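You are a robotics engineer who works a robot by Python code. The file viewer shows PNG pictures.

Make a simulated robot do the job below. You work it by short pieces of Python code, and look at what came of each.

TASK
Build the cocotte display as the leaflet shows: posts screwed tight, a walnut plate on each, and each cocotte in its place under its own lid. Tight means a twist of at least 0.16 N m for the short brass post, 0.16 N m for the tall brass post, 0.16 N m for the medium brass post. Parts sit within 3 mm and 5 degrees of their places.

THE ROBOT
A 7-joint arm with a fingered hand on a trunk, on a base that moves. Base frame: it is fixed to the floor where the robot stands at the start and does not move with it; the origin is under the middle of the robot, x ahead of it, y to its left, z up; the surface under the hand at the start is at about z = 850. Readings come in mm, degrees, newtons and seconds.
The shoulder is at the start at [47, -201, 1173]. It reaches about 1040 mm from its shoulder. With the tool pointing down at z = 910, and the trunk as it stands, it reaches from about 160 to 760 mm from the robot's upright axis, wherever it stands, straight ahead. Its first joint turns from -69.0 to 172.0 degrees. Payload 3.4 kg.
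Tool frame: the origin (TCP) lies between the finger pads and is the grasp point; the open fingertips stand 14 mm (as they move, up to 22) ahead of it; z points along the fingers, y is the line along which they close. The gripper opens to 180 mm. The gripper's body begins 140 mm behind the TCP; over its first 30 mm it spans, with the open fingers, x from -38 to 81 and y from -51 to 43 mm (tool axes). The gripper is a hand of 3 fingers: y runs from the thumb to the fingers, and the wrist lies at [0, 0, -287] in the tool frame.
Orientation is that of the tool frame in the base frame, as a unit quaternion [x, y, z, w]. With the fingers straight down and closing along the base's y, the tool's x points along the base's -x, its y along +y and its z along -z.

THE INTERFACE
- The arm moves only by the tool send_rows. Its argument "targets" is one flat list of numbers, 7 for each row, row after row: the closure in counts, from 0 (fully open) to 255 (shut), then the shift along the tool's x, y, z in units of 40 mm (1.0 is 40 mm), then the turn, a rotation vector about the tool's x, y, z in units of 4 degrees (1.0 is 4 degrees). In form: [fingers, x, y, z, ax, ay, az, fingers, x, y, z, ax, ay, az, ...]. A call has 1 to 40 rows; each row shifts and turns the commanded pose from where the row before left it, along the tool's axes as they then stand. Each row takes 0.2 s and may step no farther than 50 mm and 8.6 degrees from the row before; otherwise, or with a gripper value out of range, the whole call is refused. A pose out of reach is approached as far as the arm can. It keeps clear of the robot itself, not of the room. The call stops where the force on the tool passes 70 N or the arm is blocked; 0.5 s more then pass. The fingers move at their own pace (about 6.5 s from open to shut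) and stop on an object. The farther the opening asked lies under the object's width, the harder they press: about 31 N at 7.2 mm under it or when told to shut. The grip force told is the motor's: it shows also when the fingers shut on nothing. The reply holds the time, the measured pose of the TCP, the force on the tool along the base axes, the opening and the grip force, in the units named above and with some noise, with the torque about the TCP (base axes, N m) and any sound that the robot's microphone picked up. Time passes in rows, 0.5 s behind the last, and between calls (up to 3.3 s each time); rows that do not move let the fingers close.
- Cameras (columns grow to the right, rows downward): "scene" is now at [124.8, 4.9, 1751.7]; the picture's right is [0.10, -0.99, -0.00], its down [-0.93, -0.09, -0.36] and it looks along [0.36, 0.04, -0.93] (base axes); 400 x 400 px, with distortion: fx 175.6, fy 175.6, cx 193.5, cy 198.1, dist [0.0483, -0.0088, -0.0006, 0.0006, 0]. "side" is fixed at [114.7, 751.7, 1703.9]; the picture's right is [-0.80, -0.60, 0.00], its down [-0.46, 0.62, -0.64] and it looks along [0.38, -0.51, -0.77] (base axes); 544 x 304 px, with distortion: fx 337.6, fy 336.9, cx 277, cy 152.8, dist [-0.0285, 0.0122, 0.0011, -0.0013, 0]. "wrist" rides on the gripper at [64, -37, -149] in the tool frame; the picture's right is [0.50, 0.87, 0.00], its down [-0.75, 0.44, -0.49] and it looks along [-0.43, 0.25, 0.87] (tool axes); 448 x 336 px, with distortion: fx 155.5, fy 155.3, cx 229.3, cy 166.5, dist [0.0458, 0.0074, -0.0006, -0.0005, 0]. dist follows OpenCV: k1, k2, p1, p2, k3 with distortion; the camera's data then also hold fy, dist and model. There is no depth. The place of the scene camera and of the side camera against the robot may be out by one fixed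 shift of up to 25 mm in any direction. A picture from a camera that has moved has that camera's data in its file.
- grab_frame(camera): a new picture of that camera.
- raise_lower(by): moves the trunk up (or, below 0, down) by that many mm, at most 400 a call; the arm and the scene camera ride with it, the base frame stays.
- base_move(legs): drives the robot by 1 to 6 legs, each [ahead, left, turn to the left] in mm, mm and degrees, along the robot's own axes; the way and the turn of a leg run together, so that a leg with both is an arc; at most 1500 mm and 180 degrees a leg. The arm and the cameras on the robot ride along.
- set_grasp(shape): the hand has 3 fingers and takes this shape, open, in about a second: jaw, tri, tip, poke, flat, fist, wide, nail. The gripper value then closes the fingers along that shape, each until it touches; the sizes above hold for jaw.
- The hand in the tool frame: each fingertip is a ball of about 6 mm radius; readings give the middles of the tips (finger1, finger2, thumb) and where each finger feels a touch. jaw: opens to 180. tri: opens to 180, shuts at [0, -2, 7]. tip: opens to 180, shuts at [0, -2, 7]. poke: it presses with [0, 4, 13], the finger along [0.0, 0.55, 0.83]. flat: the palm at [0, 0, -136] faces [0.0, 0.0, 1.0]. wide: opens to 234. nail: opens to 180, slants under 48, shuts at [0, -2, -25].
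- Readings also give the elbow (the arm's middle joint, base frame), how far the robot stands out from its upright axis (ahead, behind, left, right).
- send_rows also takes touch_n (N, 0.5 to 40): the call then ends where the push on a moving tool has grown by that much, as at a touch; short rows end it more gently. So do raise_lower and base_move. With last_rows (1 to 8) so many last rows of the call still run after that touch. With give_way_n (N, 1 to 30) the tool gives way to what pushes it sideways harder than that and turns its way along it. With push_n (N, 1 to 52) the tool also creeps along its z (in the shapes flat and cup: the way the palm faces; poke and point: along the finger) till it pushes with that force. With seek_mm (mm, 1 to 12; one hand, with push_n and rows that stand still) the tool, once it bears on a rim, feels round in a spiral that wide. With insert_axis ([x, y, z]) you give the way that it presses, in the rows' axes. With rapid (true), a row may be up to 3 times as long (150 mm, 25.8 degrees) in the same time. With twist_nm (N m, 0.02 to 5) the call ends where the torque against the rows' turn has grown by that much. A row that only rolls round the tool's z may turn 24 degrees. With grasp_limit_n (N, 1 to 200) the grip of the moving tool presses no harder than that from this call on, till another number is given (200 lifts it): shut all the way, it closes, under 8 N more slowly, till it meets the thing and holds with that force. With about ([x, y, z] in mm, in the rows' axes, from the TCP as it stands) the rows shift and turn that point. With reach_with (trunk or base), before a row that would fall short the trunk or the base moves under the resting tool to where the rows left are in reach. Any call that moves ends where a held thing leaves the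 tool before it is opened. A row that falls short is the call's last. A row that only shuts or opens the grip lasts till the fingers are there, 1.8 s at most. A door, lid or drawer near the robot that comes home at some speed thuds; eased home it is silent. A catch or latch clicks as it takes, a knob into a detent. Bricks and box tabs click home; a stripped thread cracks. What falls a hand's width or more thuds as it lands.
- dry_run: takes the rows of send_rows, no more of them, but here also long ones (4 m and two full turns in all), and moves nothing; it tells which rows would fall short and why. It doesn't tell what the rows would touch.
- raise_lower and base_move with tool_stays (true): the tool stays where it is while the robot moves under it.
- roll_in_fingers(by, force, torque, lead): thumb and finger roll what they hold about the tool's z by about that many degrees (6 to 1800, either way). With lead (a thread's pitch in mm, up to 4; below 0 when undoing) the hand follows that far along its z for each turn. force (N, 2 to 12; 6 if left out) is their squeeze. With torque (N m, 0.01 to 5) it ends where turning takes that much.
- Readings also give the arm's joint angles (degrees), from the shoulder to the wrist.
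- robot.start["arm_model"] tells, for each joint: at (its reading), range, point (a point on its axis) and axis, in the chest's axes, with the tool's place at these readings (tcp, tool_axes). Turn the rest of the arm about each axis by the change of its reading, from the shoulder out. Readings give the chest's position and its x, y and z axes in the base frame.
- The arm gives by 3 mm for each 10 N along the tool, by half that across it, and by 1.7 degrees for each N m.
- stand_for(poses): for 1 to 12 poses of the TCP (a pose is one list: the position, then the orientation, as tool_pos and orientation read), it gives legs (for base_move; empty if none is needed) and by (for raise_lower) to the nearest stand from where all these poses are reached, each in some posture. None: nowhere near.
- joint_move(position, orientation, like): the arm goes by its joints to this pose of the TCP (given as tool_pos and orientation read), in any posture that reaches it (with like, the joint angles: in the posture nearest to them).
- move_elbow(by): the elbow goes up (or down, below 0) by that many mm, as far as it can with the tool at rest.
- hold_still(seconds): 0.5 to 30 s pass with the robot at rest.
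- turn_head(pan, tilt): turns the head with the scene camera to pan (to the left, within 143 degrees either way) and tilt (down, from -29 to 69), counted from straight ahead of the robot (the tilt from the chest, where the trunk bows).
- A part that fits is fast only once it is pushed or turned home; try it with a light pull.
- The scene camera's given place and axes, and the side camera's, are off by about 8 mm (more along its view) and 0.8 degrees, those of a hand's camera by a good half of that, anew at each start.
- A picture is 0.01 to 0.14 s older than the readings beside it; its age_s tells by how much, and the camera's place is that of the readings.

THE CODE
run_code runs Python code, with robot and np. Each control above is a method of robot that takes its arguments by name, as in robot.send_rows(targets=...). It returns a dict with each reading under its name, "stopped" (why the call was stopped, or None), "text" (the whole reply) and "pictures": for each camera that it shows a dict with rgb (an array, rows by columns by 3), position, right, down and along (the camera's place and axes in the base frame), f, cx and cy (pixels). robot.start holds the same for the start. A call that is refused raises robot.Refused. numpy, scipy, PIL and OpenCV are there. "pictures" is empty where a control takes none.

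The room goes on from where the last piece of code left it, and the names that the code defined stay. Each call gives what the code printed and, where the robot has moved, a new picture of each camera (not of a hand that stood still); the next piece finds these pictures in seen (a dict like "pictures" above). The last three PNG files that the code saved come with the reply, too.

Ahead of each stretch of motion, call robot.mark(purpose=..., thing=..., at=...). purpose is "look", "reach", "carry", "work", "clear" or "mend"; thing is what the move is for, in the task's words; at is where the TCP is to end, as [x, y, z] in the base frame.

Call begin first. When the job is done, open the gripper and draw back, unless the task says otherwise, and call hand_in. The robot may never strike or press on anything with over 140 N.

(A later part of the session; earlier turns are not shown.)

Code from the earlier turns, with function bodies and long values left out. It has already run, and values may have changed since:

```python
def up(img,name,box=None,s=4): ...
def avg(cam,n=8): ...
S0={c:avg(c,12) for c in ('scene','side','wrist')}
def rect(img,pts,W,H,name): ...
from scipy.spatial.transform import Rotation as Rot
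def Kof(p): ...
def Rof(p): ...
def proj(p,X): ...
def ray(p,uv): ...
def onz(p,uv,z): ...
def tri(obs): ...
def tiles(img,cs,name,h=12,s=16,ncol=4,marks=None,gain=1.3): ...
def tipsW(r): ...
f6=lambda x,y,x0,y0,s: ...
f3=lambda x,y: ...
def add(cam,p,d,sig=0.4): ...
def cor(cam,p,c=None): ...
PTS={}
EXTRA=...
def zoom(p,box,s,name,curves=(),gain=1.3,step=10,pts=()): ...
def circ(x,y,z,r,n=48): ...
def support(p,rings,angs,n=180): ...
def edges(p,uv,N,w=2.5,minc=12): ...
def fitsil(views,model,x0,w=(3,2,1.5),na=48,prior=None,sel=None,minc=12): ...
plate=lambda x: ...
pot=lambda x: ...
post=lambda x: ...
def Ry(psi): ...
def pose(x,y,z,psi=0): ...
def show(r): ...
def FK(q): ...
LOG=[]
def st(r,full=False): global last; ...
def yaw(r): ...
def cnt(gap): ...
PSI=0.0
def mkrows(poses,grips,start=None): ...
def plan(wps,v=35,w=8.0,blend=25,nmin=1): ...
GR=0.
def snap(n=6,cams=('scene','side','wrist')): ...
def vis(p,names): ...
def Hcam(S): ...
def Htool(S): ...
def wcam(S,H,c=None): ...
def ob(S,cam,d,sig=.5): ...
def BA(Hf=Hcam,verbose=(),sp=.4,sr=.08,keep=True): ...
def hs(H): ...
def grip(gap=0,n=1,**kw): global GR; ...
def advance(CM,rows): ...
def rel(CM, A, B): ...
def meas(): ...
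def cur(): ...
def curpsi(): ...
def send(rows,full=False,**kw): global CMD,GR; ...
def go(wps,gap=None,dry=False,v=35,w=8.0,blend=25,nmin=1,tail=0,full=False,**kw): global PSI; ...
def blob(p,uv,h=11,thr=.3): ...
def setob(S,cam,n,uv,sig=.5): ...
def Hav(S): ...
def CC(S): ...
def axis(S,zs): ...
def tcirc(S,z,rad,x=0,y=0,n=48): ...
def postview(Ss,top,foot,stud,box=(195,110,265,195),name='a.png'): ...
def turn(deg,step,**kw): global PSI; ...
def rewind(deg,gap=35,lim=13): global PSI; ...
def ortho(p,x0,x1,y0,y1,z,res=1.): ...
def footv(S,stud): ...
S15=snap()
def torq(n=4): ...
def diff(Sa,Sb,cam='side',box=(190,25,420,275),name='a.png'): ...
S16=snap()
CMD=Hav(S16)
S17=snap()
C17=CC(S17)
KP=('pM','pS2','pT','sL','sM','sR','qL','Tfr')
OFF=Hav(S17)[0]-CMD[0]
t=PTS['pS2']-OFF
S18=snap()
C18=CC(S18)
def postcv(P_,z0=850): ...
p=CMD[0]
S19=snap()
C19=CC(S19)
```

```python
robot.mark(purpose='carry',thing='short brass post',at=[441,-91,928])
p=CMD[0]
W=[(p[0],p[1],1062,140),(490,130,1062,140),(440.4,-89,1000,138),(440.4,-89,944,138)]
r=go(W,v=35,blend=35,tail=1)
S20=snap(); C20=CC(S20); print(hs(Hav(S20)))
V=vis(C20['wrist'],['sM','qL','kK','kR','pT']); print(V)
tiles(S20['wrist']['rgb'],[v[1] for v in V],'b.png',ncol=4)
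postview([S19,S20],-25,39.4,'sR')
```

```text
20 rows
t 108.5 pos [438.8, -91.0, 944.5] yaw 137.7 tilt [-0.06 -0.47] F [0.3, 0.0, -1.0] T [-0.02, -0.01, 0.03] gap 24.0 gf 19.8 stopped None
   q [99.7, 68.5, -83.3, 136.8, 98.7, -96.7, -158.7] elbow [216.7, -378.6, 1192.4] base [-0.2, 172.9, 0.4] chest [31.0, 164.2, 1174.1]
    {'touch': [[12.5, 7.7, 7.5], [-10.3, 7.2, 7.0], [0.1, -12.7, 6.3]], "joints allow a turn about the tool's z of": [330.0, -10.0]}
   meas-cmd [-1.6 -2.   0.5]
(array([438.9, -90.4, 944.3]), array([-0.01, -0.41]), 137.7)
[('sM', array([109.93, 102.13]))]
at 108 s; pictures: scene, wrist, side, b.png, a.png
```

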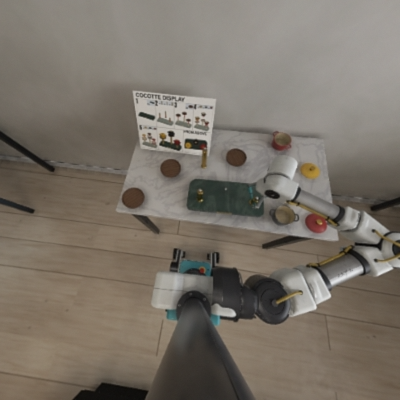

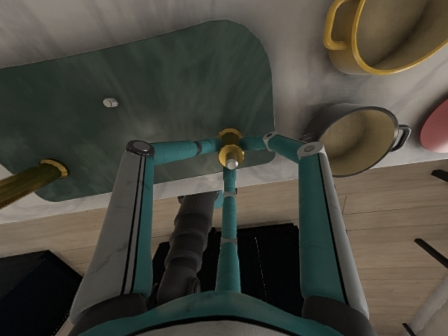

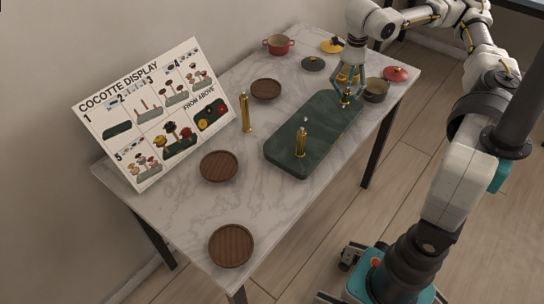

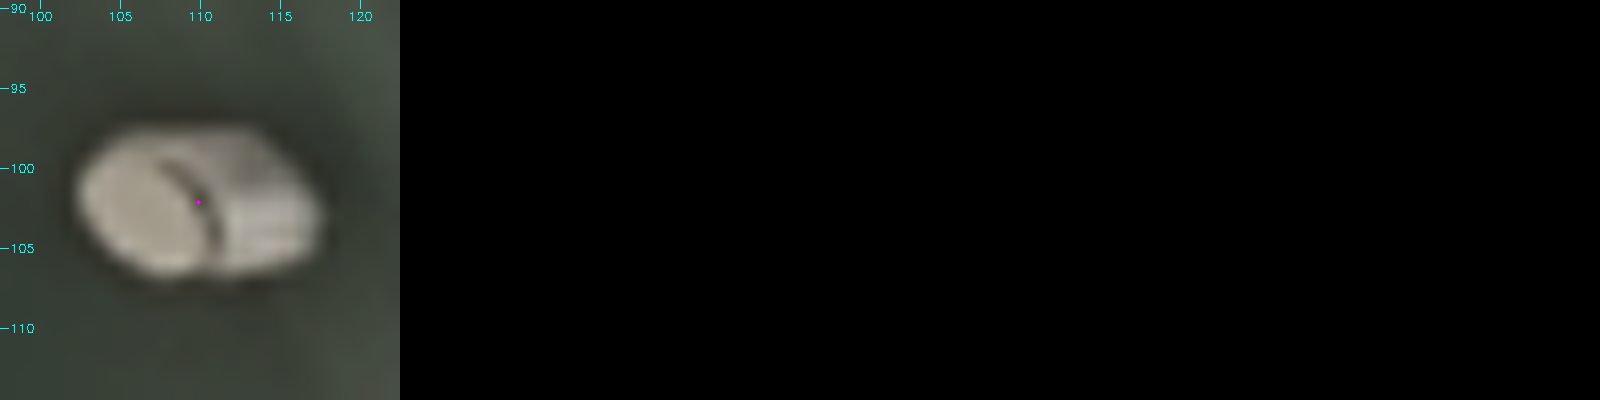

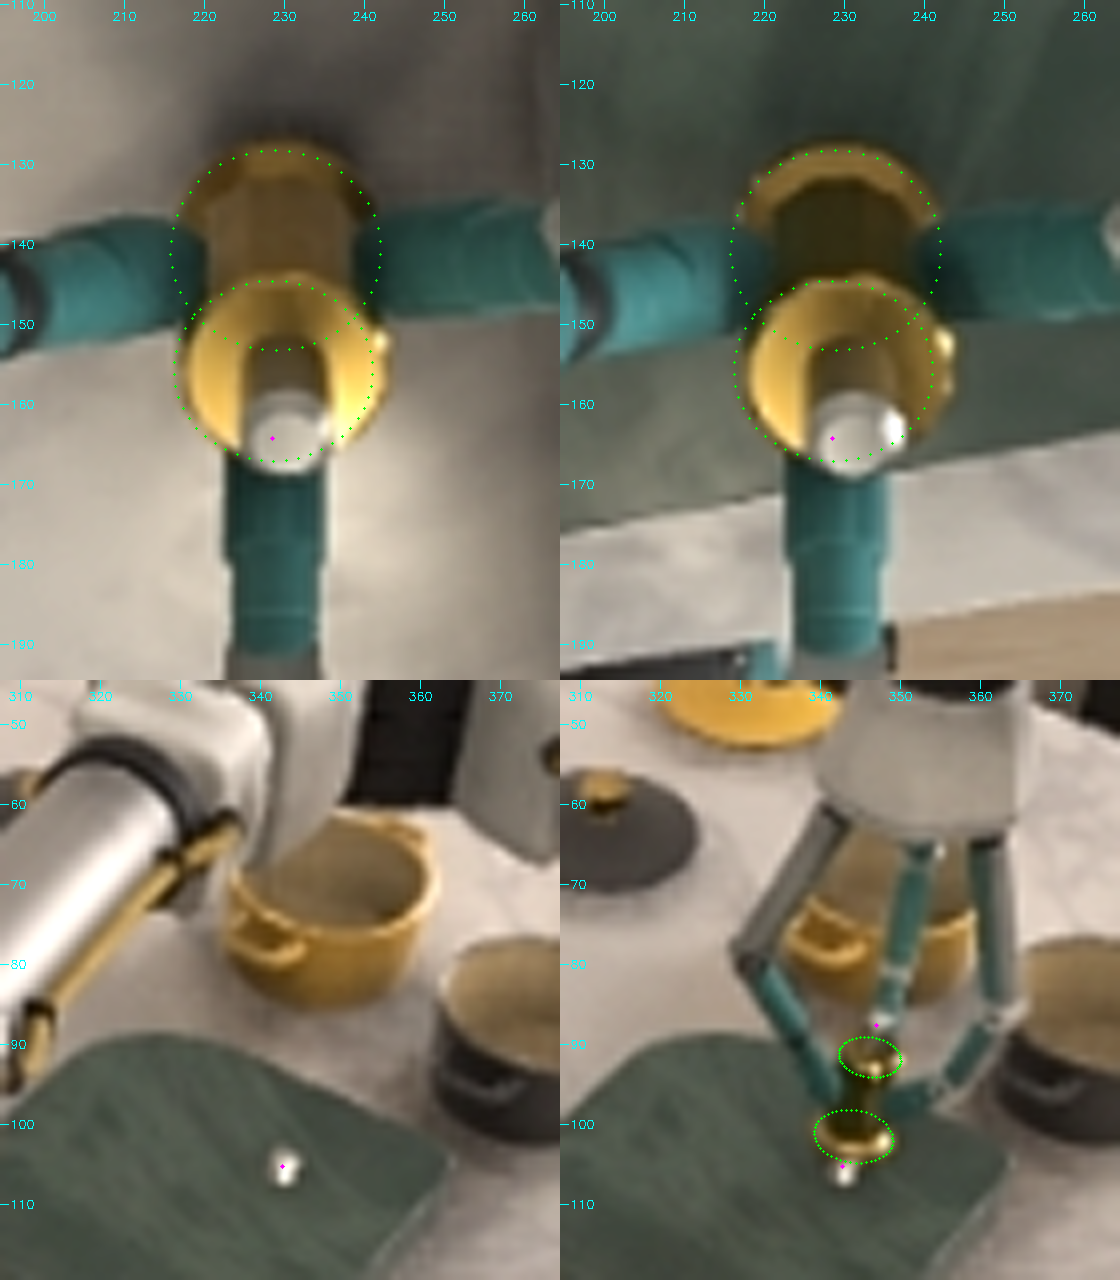

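```python
ob(S20,'wrist',{'sM':(110,102.1)},.5)
p=CMD[0]
r=go([(p[0]+2.0,p[1]-.7,939,138),(p[0]+2.0,p[1]-.7,922,138)],v=2.2,blend=2,touch_n=3)
S21=snap(); print(hs(Hav(S21)))
```

```text
13 rows
t 110.8 pos [440.7, -91.5, 934.1] yaw 137.7 tilt [-0.06 -0.47] F [0.0, 0.4, -1.3] T [0.0, -0.02, -0.01] gap 23.5 gf 19.9 stopped stopped in row 9: the force on the tool changed by as much as was asked; the commanded pose now lies on the row's line, as far along as the tool got
   q [98.2, 68.7, -83.8, 136.9, 97.0, -95.9, -159.0] elbow [215.2, -379.2, 1183.9] base [-0.2, 172.9, 0.4] chest [30.8, 164.4, 1174.1]
    {'touch': [[13.3, 8.6, 7.2], [-9.6, 7.0, 6.2], [0.0, -11.4, 5.9]], "joints allow a turn about the tool's z of": [330.0, -10.0], 'stopped in row 9': "the force on the tool changed by as much as was asked; the commanded pose now lies on the row's line, as far along as the tool got"}
(array([440.6, -91.3, 933.5]), array([ 0.02, -0.41]), 137.7)
at 111 s; pictures: scene, wrist, side
```

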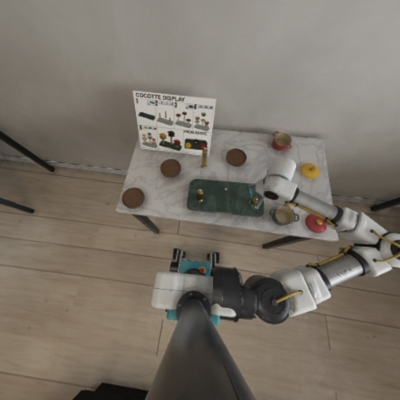

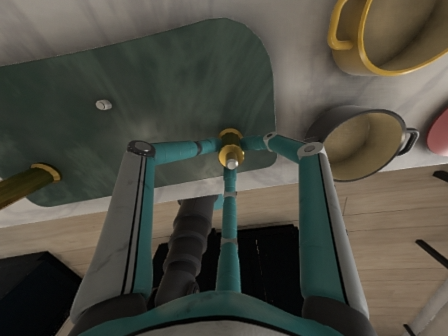

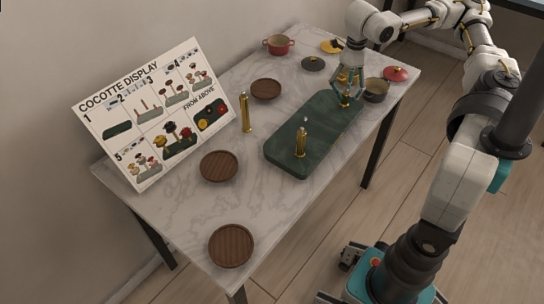

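```python
r=send([GR,0,0,0,0,0,0]*5,push_n=6,seek_mm=4)
S22=snap(); print(hs(Hav(S22))); postview([S21,S22],-25,39.4,'sR')
```

```text
t 117.3 pos [441.6, -90.5, 926.5] yaw 137.7 tilt [-0.42 -0.45] F [-0.9, -0.6, 1.0] T [0.03, -0.02, -0.03] gap 23.7 gf 19.9 stopped stopped in row 5: it sank and bears again, or is held from two sides; the commanded pose is now the measured one
   q [96.8, 68.0, -83.4, 136.5, 96.3, -96.0, -158.8] elbow [222.7, -373.5, 1180.8] base [-0.2, 172.9, 0.4] chest [30.2, 164.1, 1174.4]
    {'mean force': [-0.56, -0.16, 2.03], 'touch': [[13.2, 8.6, 5.8], [-10.2, 7.5, 7.0], [0.1, -12.7, 6.5]], "joints allow a turn about the tool's z of": [330.0, -10.0], 'the tool went since the first touch': [0.4, 2.7, -5.6], 'stopped in row 5': 'it sank and bears again, or is held from two sides; the commanded pose is now the measured one'}
(array([441.2, -89.4, 926.9]), array([-0.42, -0.49]), 137.7)
at 117 s; pictures: scene, wrist, side, a.png
```

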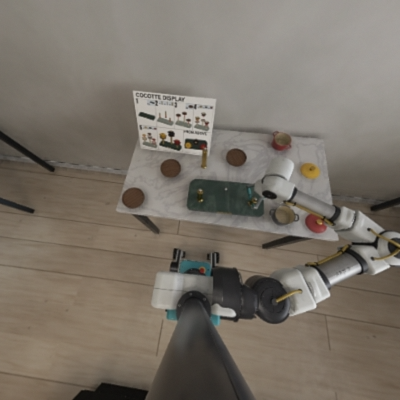

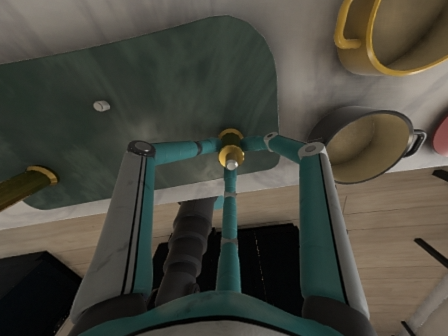

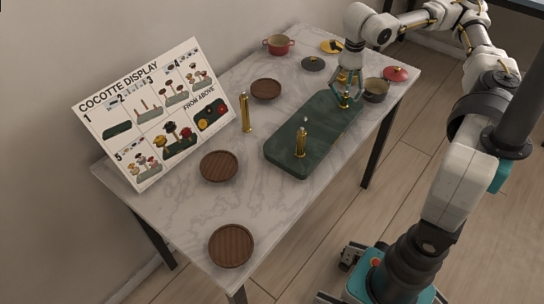

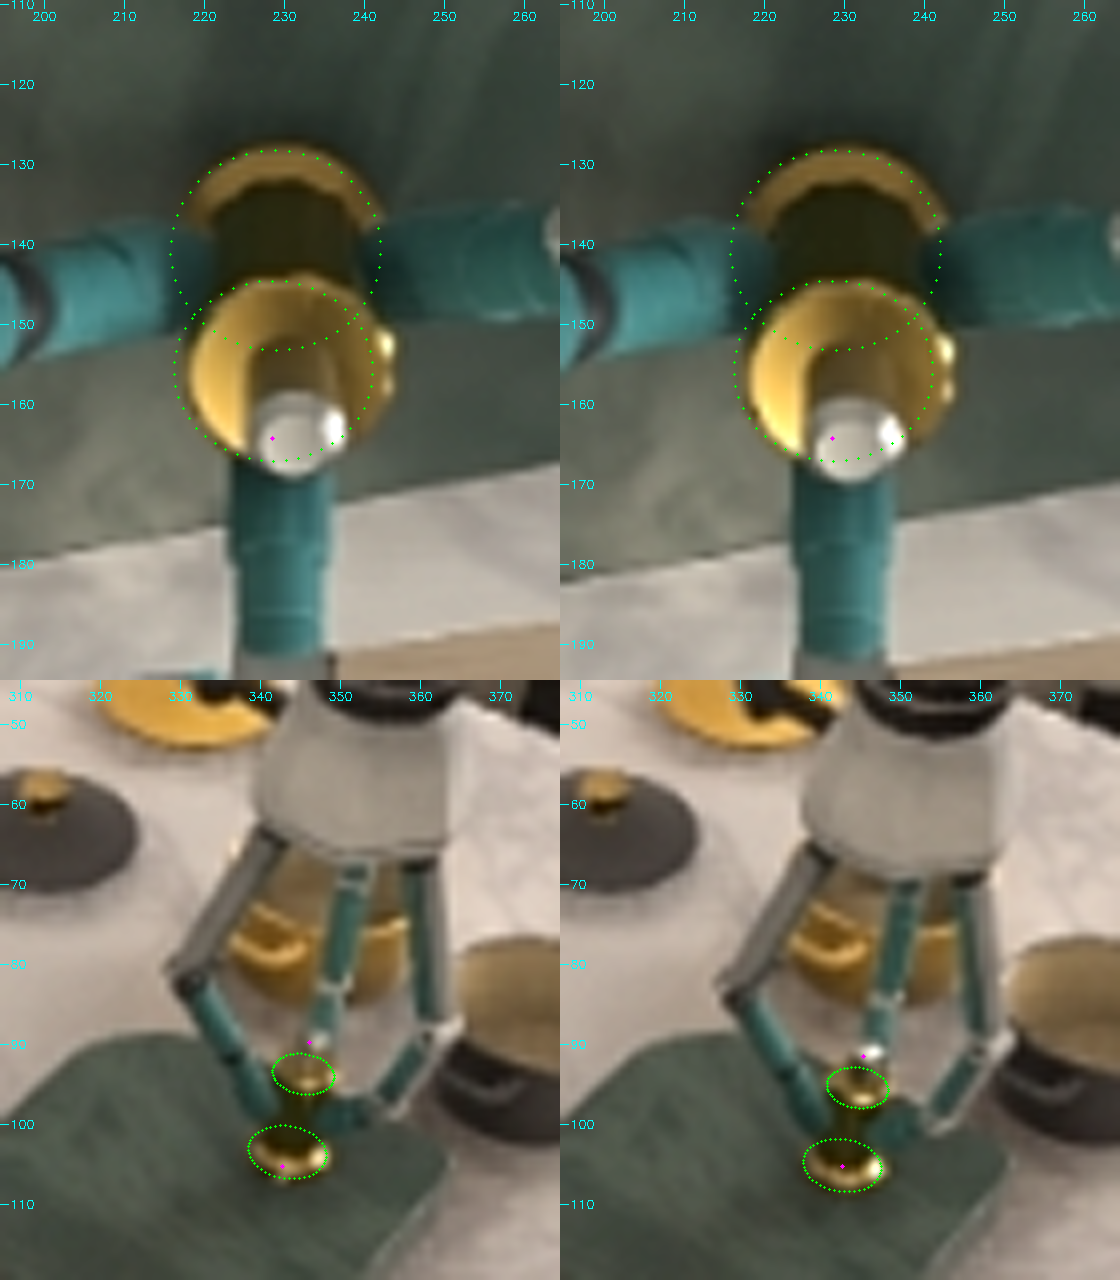

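```python
robot.mark(purpose='work',thing='short brass post',at=[441,-91,921])
def rewind(deg,xy=None,dz=1.7,gap=34,lim=13,k=.7):
    global PSI,CMD
    S=snap(1,('wrist',)); H=Hav(S); CMD=H
    d=np.zeros(3); d[2]=dz
    if xy is not None: d[:2]=np.clip(k*(np.array(xy)-H[0][:2]),-2,2)
    z=H[1].apply([0,0,1]); lev=Rot.from_rotvec(k*np.cross(z,[0,0,-1]))
    n=int(np.ceil((deg-16)/23.5)); sp=np.cumsum([8]+[(deg-16)/n]*n+[8])
    R1=lev*H[1]
    rows=[cnt(gap),0,0,0,0,0,0]+mkrows([(H[0]+d,R1*Rot.from_euler('z',-8,degrees=True))],[cnt(gap)])
    for a in np.diff(sp): rows+=[cnt(gap),0,0,0,0,0,-a/4]
    rows+=[255,0,0,0,0,0,0]*2
    r=send(rows,grasp_limit_n=lim); PSI+=deg; return r
xyR=(440.9,-90.8); TOT=0; SS=[]
for i in range(4):
    if i: r=rewind(318,xyR)
    if len(r.get('touch',[]))<3 or not 21<r['finger_gap']<27: print('grip?'); break
    p0=PSI; r=turn(318,15,push_n=4,twist_nm=0.12,grasp_limit_n=13); TOT+=p0-PSI
    S=snap(); SS.append(S); print(i,TOT,hs(Hav(S)))
    if r['stopped']: break
postview([SS[0],SS[-1]],-25,39.4,'sR')
```

```text
t 122.5 pos [439.9, -91.4, 926.2] yaw 179.7 tilt [-0.23 -0.57] F [-2.2, -2.5, 0.7] T [-0.02, 0.03, 0.04] gap 23.7 gf 12.8 stopped None
   q [90.4, 67.6, -76.5, 136.7, 95.3, -98.5, 159.7] elbow [226.3, -373.6, 1162.5] base [-0.1, 172.9, 0.4] chest [29.6, 163.4, 1173.9]
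    {'touch': [[12.1, 9.3, 6.4], [-10.8, 7.5, 7.5], [0.1, -12.6, 5.8]], "joints allow a turn about the tool's z of": [10.0, -330.0]}
PSI -180.3
0 318.3 (array([439.9, -89.9, 926.1]), array([-0.26, -0.57]), 179.6)
t 128.2 pos [441.2, -90.6, 926.4] yaw 137.8 tilt [-0.19 -0.17] F [1.5, 1.2, 0.0] T [0.01, 0.02, 0.03] gap 23.0 gf 9.0 stopped None
   q [85.7, 67.5, -71.3, 136.5, 94.8, -100.0, -158.8] elbow [222.3, -376.4, 1153.7] base [-0.1, 172.9, 0.4] chest [30.7, 164.5, 1173.5]
    {'mean force': [0.63, 0.05, -0.18], 'touch': [[11.8, 7.0, 7.4], [-12.0, 7.4, 6.3], [0.5, -11.2, 7.5]], "joints allow a turn about the tool's z of": [330.0, -10.0]}
   meas-cmd [ 0.6 -0.1 -1.4]
t 133.2 pos [441.5, -90.3, 926.1] yaw 179.7 tilt [-0.12 -0.23] F [-2.6, -1.5, 2.2] T [-0.05, 0.0, 0.05] gap 23.9 gf 13.3 stopped None
   q [80.6, 66.9, -66.0, 136.5, 93.7, -101.7, 159.2] elbow [222.6, -375.2, 1143.2] base [-0.1, 172.9, 0.4] chest [28.3, 163.7, 1175.8]
    {'touch': [[11.0, 7.3, 7.5], [-12.0, 6.9, 7.1], [0.3, -11.2, 6.4]], "joints allow a turn about the tool's z of": [10.0, -330.0]}
PSI -180.3
1 636.3 (array([441.7, -89.7, 925.1]), array([-0.12, -0.12]), 179.7)
t 138.8 pos [441.5, -90.7, 926.1] yaw 137.8 tilt [-0.21  0.08] F [1.8, 0.4, -0.1] T [-0.02, 0.0, -0.01] gap 22.1 gf 9.1 stopped None
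   q [77.3, 66.6, -61.9, 136.7, 93.5, -103.2, -158.9] elbow [222.4, -370.5, 1132.6] base [-0.1, 172.9, 0.4] chest [30.4, 165.0, 1175.1]
    {'mean force': [1.34, 0.24, -0.05], 'touch': [[11.6, 7.3, 7.1], [-12.2, 6.5, 7.0], [-0.2, -12.9, 7.1]], "joints allow a turn about the tool's z of": [330.0, -10.0]}
   meas-cmd [ 0.4 -0.2 -0.7]
t 143.9 pos [441.3, -91.0, 921.4] yaw -179.9 tilt [-0.11  0.11] F [-0.3, -0.1, 2.3] T [-0.03, 0.0, 0.04] gap 23.1 gf 12.6 stopped None
   q [73.6, 65.9, -58.2, 136.6, 92.8, -104.7, 158.7] elbow [227.1, -371.5, 1121.8] base [-0.1, 172.9, 0.4] chest [29.9, 165.1, 1175.2]
    {'touch': [[12.2, 7.3, 7.2], [-12.3, 6.9, 5.8], [0.3, -13.3, 7.7]], "joints allow a turn about the tool's z of": [10.0, -330.0]}
PSI -179.9
2 953.9 (array([441.2, -90.4, 921.9]), array([-0.12,  0.14]), -179.9)
t 150.2 pos [441.0, -91.0, 921.0] yaw 137.9 tilt [ 0.07 -0.15] F [0.9, -0.1, 0.6] T [0.0, -0.03, 0.04] gap 23.1 gf 11.9 stopped None
   q [71.8, 65.4, -56.1, 137.0, 92.2, -105.7, -158.8] elbow [225.0, -369.1, 1114.1] base [-0.1, 172.9, 0.4] chest [30.5, 165.0, 1174.8]
    {'mean force': [0.79, 0.23, 0.1], 'touch': [[11.9, 6.7, 7.3], [-10.7, 6.7, 7.1], [0.4, -13.9, 6.7]], "joints allow a turn about the tool's z of": [330.0, -10.0]}
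   meas-cmd [ 0.  -0.3 -2.6]
t 155.3 pos [441.5, -91.5, 919.6] yaw 179.8 tilt [-0.12 -0.23] F [-2.7, 1.4, 3.5] T [0.02, 0.01, 0.02] gap 23.8 gf 12.8 stopped None
   q [68.8, 64.6, -53.1, 136.8, 91.5, -107.1, 159.1] elbow [223.4, -370.0, 1103.6] base [-0.2, 172.9, 0.4] chest [30.5, 164.8, 1174.4]
    {'touch': [[12.2, 7.1, 6.7], [-11.2, 6.7, 5.7], [0.0, -12.9, 7.3]], "joints allow a turn about the tool's z of": [10.0, -330.0]}
PSI -180.2
3 1272.1999999999998 (array([440.8, -90.7, 919.8]), array([-0.1 , -0.19]), 179.8)
at 155 s; pictures: scene, wrist, side, a.png
```

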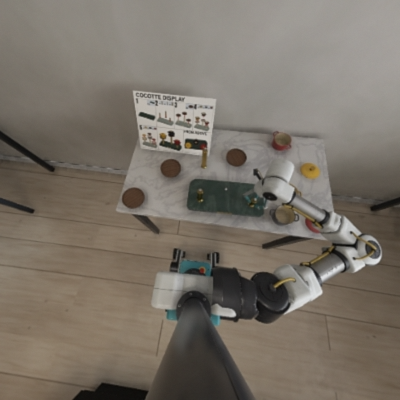

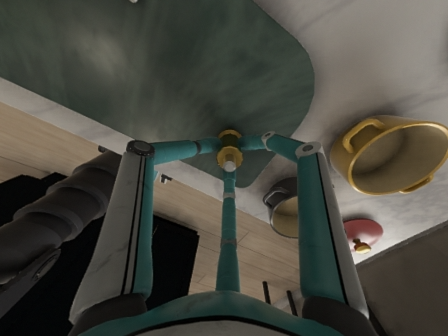

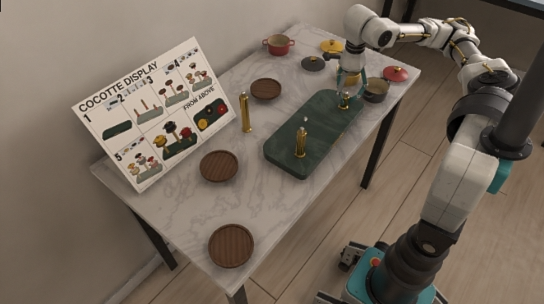

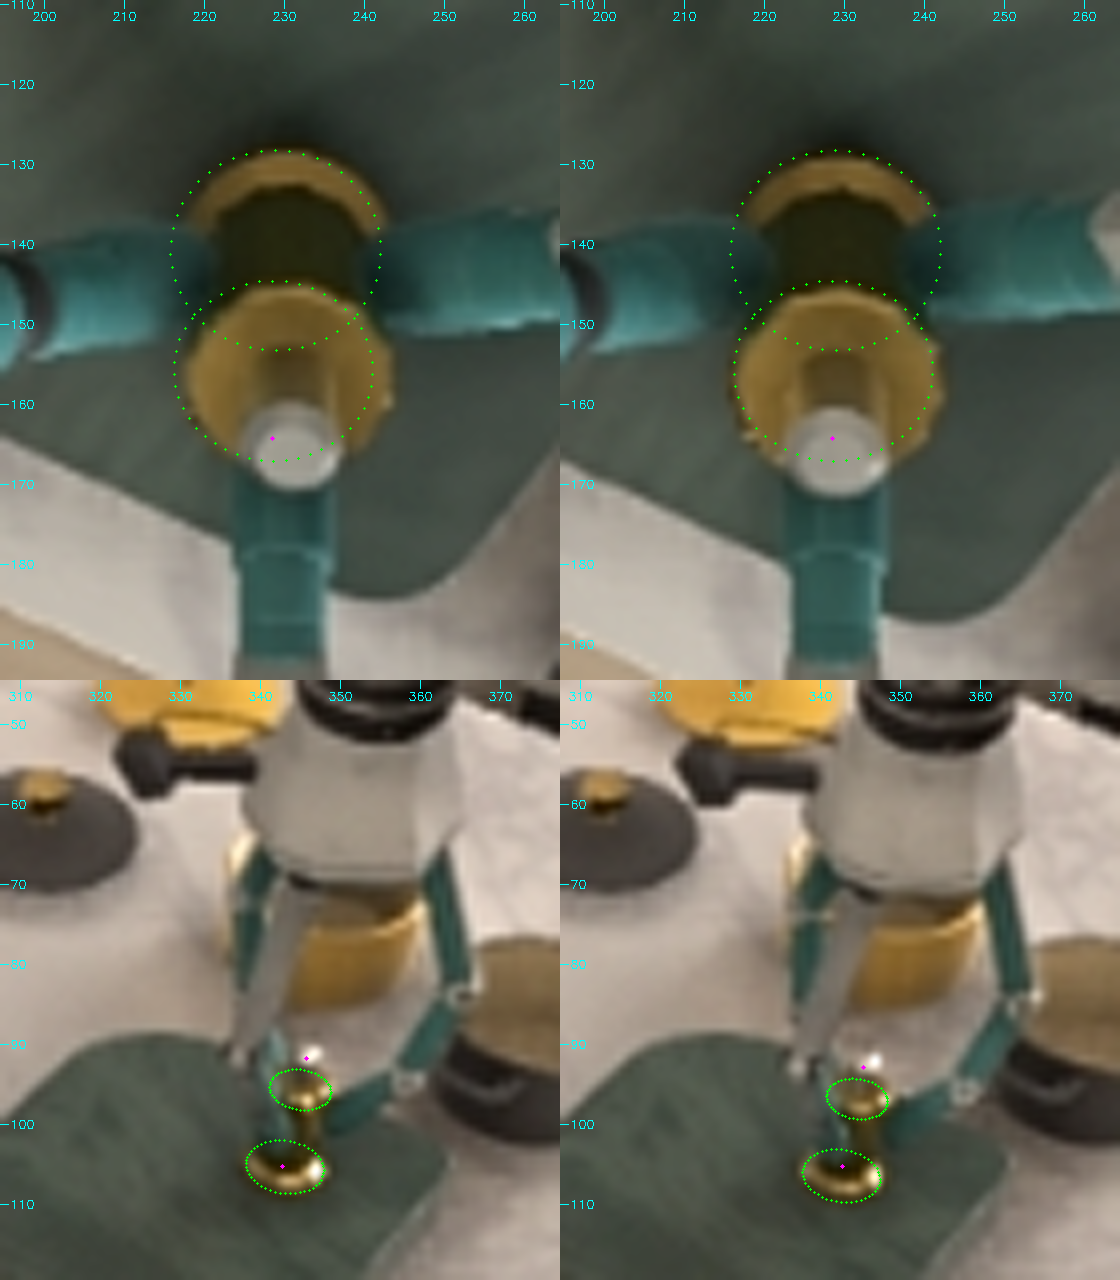

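```python
r=rewind(260,xyR,dz=2.5)
p0=PSI; r=turn(260,8,push_n=4,twist_nm=0.12); TOT+=p0-PSI; print(TOT)
if r['stopped']: torq(2)
```

```text
t 161.2 pos [442.1, -91.3, 920.8] yaw 80.2 tilt [-0.22  0.26] F [-0.5, -1.6, -0.5] T [-0.03, 0.03, -0.01] gap 24.1 gf 9.0 stopped None
   q [69.8, 65.0, -54.2, 136.8, 91.9, -106.4, -101.2] elbow [223.9, -367.2, 1110.7] base [-0.1, 172.9, 0.4] chest [29.5, 163.8, 1175.4]
    {'mean force': [-0.19, -0.9, -0.03], 'touch': [[11.4, 6.2, 6.2], [-11.4, 5.7, 7.2], [0.5, -13.6, 7.0]], "joints allow a turn about the tool's z of": [270.0, -70.0]}
   meas-cmd [ 1.2 -0.5 -1.5]
t 166.1 pos [441.9, -92.1, 919.7] yaw -79.6 tilt [0.32 0.03] F [-0.5, -2.5, 1.3] T [-0.02, -0.01, 0.08] gap 25.4 gf 13.3 stopped stopped in row 22: the torque grew by the amount asked; the commanded pose is now the measured one
   q [68.0, 64.5, -52.5, 136.9, 90.9, -107.0, 58.4] elbow [226.7, -366.3, 1105.0] base [-0.2, 172.9, 0.4] chest [29.3, 163.4, 1175.4]
    {'touch': [[12.3, 4.7, 6.9], [-10.5, 5.5, 6.0], [0.6, -13.4, 5.6]], "joints allow a turn about the tool's z of": [110.0, -230.0], 'stopped in row 22': 'the torque grew by the amount asked; the commanded pose is now the measured one'}
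PSI -79.6
1431.6
Tz [0.09, 0.1] mean T [-0.015, -0.005, 0.095] F [ 0.3  -2.35  0.45]
at 167 s; pictures: scene, wrist, side
```

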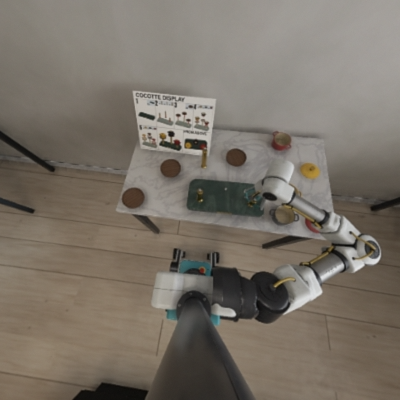

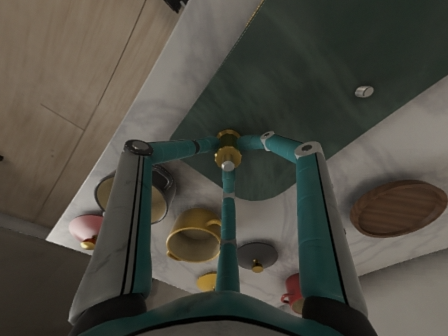

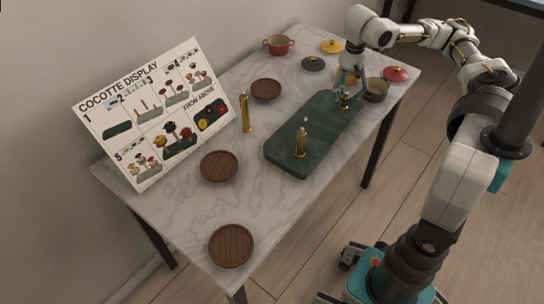

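```python
r=turn(30,1.5,twist_nm=0.15,grasp_limit_n=22)
torq(3)
S23=snap(); print(hs(Hav(S23))); postview([SS[-1],S23],-27,37.4,'sR')
C23=CC(S23); V=vis(C23['wrist'],['sM','qL','kK','kR','kY','Tfr']); print(V)
tiles(S23['wrist']['rgb'],[v[1] for v in V],'b.png',ncol=3)
```

```text
t 170.4 pos [443.0, -92.0, 918.1] yaw -88.5 tilt [0.4  0.25] F [-0.5, -0.6, 1.7] T [0.06, -0.03, 0.22] gap 25.3 gf 22.0 stopped stopped in row 8: the torque grew by the amount asked; the commanded pose is now the measured one
   q [67.8, 64.7, -52.2, 136.9, 90.9, -106.9, 67.2] elbow [222.1, -366.6, 1105.3] base [-0.1, 172.9, 0.4] chest [29.3, 163.5, 1175.4]
    {'touch': [[12.0, 5.7, 7.3], [-10.7, 6.2, 6.2], [0.3, -14.8, 5.8]], "joints allow a turn about the tool's z of": [100.0, -240.0], 'stopped in row 8': 'the torque grew by the amount asked; the commanded pose is now the measured one'}
PSI -88.5
Tz [0.2, 0.2, 0.19] mean T [0.023, -0.013, 0.197] F [-0.33  0.8   1.03]
(array([442.4, -91.8, 918.6]), array([0.33, 0.2 ]), -88.5)
[('sM', array([362.82,  64.05])), ('kK', array([280.45, 266.21])), ('kR', array([114.62, 258.51])), ('kY', array([241.45, 297.2 ])), ('Tfr', array([ 77.32, 258.02]))]
at 172 s; pictures: scene, wrist, side, a.png, b.png
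```

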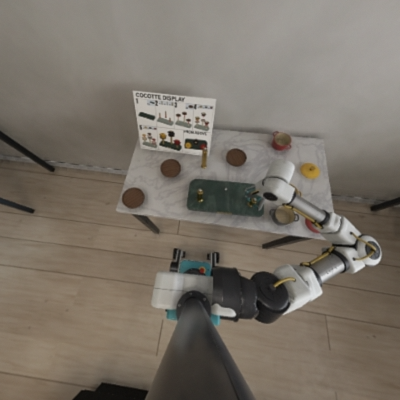

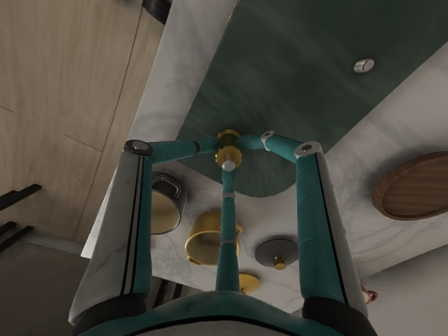

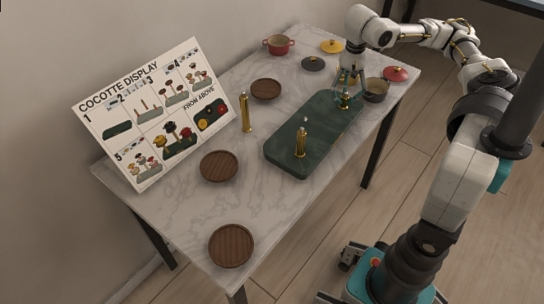

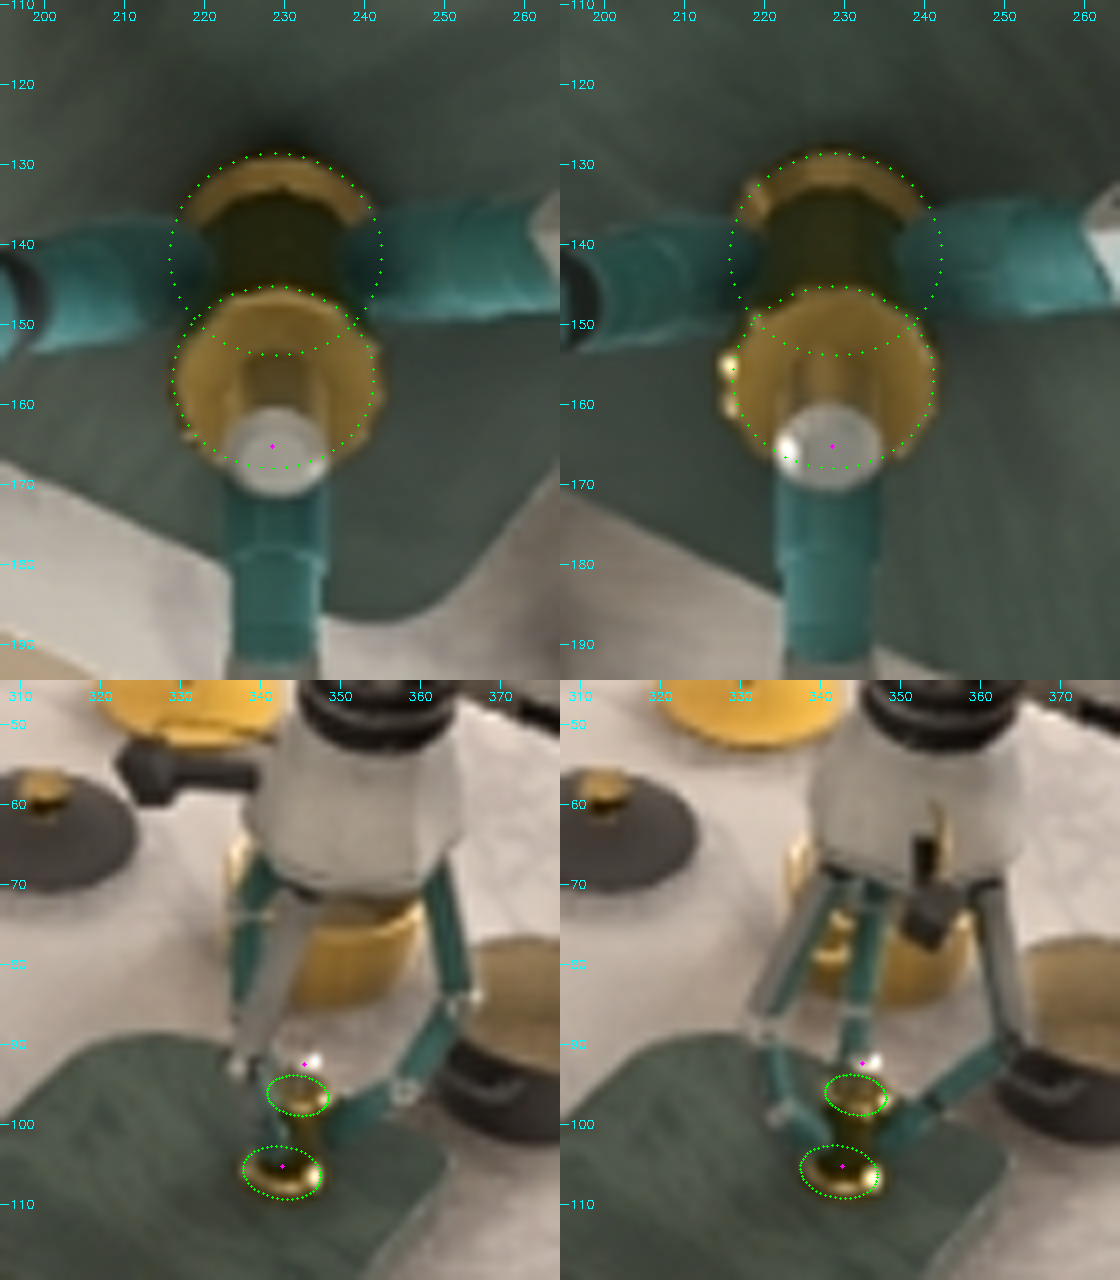

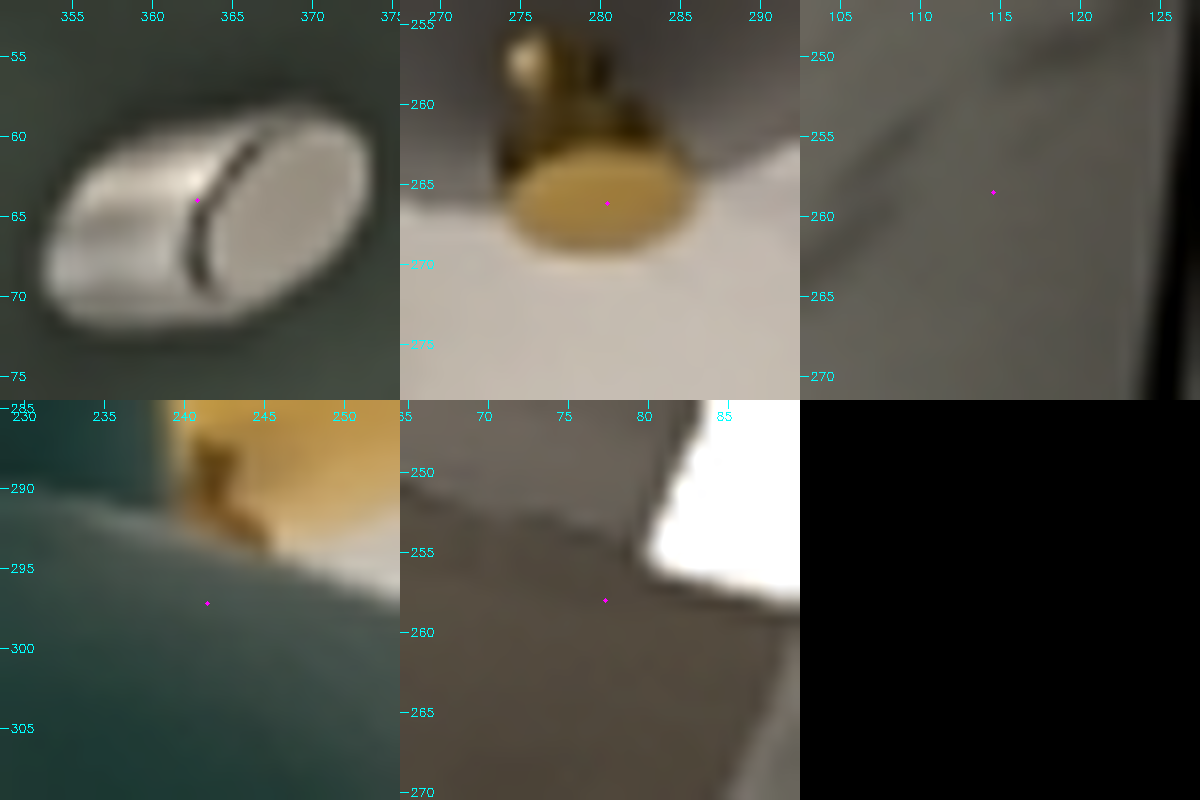

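```python
r=turn(5,1.25,twist_nm=0.07)
torq(3)
S24=snap(); print(hs(Hav(S24)))
```

```text
t 173.8 pos [442.7, -92.2, 918.1] yaw -92.6 tilt [0.33 0.32] F [0.1, 0.3, 1.5] T [0.03, -0.01, 0.28] gap 25.4 gf 22.2 stopped stopped in row 4: the torque grew by the amount asked; the commanded pose is now the measured one
   q [71.1, 66.0, -56.1, 137.0, 91.6, -104.8, 71.0] elbow [221.1, -372.9, 1116.7] base [-0.1, 172.9, 0.4] chest [29.5, 164.2, 1175.2]
    {'touch': [[12.5, 6.4, 7.3], [-10.8, 5.6, 6.4], [-0.7, -14.2, 5.4]], "joints allow a turn about the tool's z of": [100.0, -240.0], 'stopped in row 4': 'the torque grew by the amount asked; the commanded pose is now the measured one'}
PSI -92.6
Tz [0.3, 0.29, 0.26] mean T [0.04, -0.023, 0.283] F [0.83 0.73 1.2 ]
(array([441.8, -92.4, 918.5]), array([0.32, 0.33]), -92.6)
at 175 s; pictures: scene, wrist, side
```

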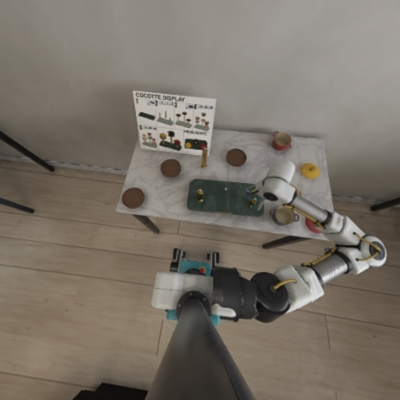

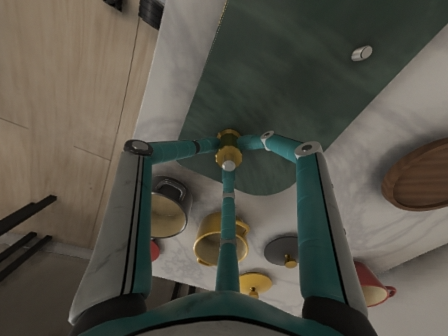

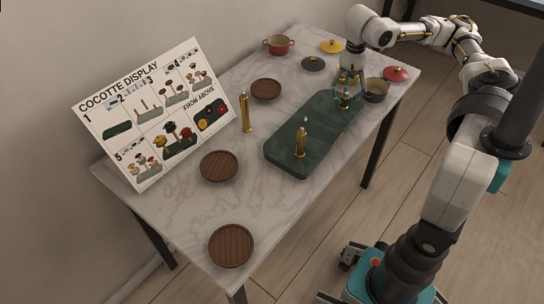

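```python
ob(S23,'wrist',{'sM':(363.4,65.3),'kK':(280.1,265.9),'qR':(228.2,166.2)},.5); ob(SS[-1],'wrist',{'qR':(229.1,166.7)},.5); ob(S23,'side',{'qR':(346.0,92.1)},.5)
PTS['qR']=np.array([441.3,-91.3,947]); EXTRA.append(lambda P:[(P['qR'][0]-P['sR'][0])/.3,(P['qR'][1]-P['sR'][1])/.3,((P['qR'][2]-P['pS'][2])-(P['qL'][2]-P['pM'][2]))/.3])
CMD=Hav(S24)
robot.mark(purpose='clear',thing='short brass post',at=[441,-92,1030])
r=grip(44)
r=st(robot.raise_lower(by=110),True)
S25=snap(); CMD=Hav(S25); print(hs(CMD))
go([(520,0,1050,-10),(666.8,173.5,1050,135)],dry=True)
```

```text
t 176.6 pos [442.6, -92.5, 917.7] yaw -93.1 tilt [0.17 0.16] F [-0.9, -0.2, 0.1] T [-0.04, 0.02, 0.0] gap 44.4 gf 0.0 stopped None
   q [71.1, 66.0, -56.1, 137.0, 91.6, -104.8, 71.5] elbow [221.1, -372.9, 1116.7] base [-0.1, 172.9, 0.4] chest [29.6, 164.1, 1175.2]
    {'mean force': [0.24, 0.24, 0.65], "joints allow a turn about the tool's z of": [100.0, -240.0]}
   tips [[24.5, 14.1, 7.3], [-24.0, 14.3, 6.6], [-0.3, -28.1, 7.0]]
t 178.5 pos [441.4, -92.7, 1027.6] yaw -93.1 tilt [-0.07  0.41] F [0.3, 0.3, 0.0] T [0.02, -0.03, 0.02] gap 44.9 gf 0.1 stopped None
   q [60.4, 60.9, -48.1, 132.9, 88.9, -110.1, 69.6] elbow [215.6, -354.7, 1197.1] base [-0.2, 172.9, 0.4] chest [9.3, 164.2, 1284.1]
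clock: 178.5
tool_pos: [441.4, -92.7, 1027.6]
orientation: [0.726, 0.688, 0.002, -0.003]
force: [0.3, 0.3, 0.0]
ft_torque: [0.02, -0.03, 0.02]
finger_gap: 44.9
grasp_force: 0.1
shape: jaw
fingertips: [[24.5, 14.1, 7.3], [-24.0, 14.3, 6.6], [-0.3, -28.1, 7.0]]
joint angles: [60.4, 60.9, -48.1, 132.9, 88.9, -110.1, 69.6]
elbow: [215.6, -354.7, 1197.1]
trunk travel left (down, up): [-391.0, 151.0]
robot x, y, heading: [-0.2, 172.9, 0.4]
stands out: [490.0, 260.0, 252.0, 612.0]
chest position: [9.3, 164.2, 1284.1]
chest axes: [[0.9998, 0.002, -0.0207], [-0.0019, 1.0, 0.0049], [0.0207, -0.0048, 0.9998]]
head pan, tilt: [5.8, 68.8]
(array([ 441.7,  -91.7, 1028.4]), array([-0.02,  0.42]), -93.1)
32 every row is in reach
fingertips at the last pose, as now bent (base frame): [[675.0, 145.0, 1044.0], [640.0, 179.0, 1043.0], [687.0, 192.0, 1044.0]]
at 179 s; pictures: scene, wrist, side
```

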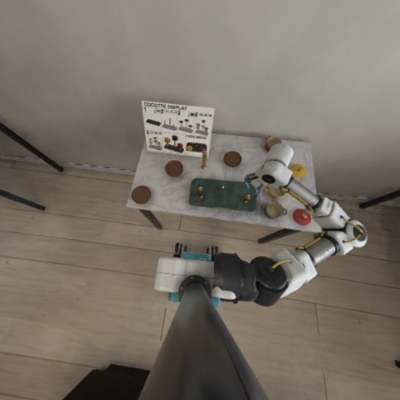

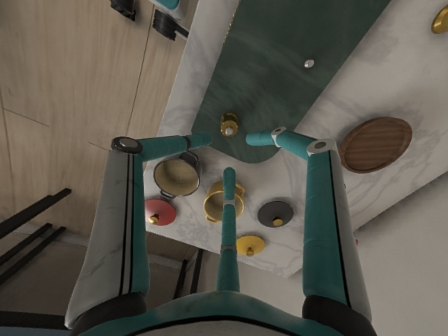

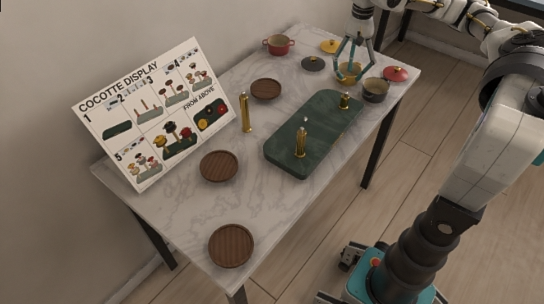

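```python
robot.mark(purpose='reach',thing='tall brass post',at=[667,173,942])
r=go([(520,0,1048,-13),(666.8,173.5,1048,135)],w=8.4,blend=60)
S26=snap(); C26=CC(S26); print(hs(Hav(S26)))
C25=CC(S25)
zoom(C26['wrist'],(190,100,270,180),10,'a.png',curves=postcv(PTS['pT']),pts=proj(C26['wrist'],axis(S26,[34,196])))
V=vis(C25['wrist'],['sM','qR','kK','kR','kY']); print(V)
tiles(S25['wrist']['rgb'],[v[1] for v in V],'b.png',ncol=3)
V=vis(C26['wrist'],['sM','qR','qL','pT']); print(V)
tiles(S26['wrist']['rgb'],[v[1] for v in V],'c.png',ncol=4)
```

```text
30 rows
t 185.9 pos [666.9, 172.7, 1047.8] yaw 135.0 tilt [0.51 0.04] F [0.3, -0.1, 0.5] T [0.02, -0.01, 0.0] gap 44.9 gf 0.1 stopped None
   q [89.7, 13.2, -79.7, 75.5, 85.4, -99.2, -163.1] elbow [404.8, -88.3, 1282.3] base [-0.1, 172.9, 0.4] chest [9.9, 166.6, 1285.5]
    {"joints allow a turn about the tool's z of": [340.0, 0.0]}
   meas-cmd [ 0.1 -0.8 -0.2]
(array([ 666.9,  172.8, 1048.6]), array([0.52, 0.  ]), 134.9)
[('sM', array([308.29,  63.48])), ('qR', array([228.88, 131.35])), ('kK', array([277.63, 222.27])), ('kR', array([152.92, 220.29])), ('kY', array([249.83, 253.54]))]
[('sM', array([300.83, 170.6 ])), ('qR', array([385.82, 200.1 ])), ('qL', array([255.7 , 242.48])), ('pT', array([228.51, 142.58]))]
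at 186 s; pictures: scene, wrist, side, a.png, b.png, c.png
```

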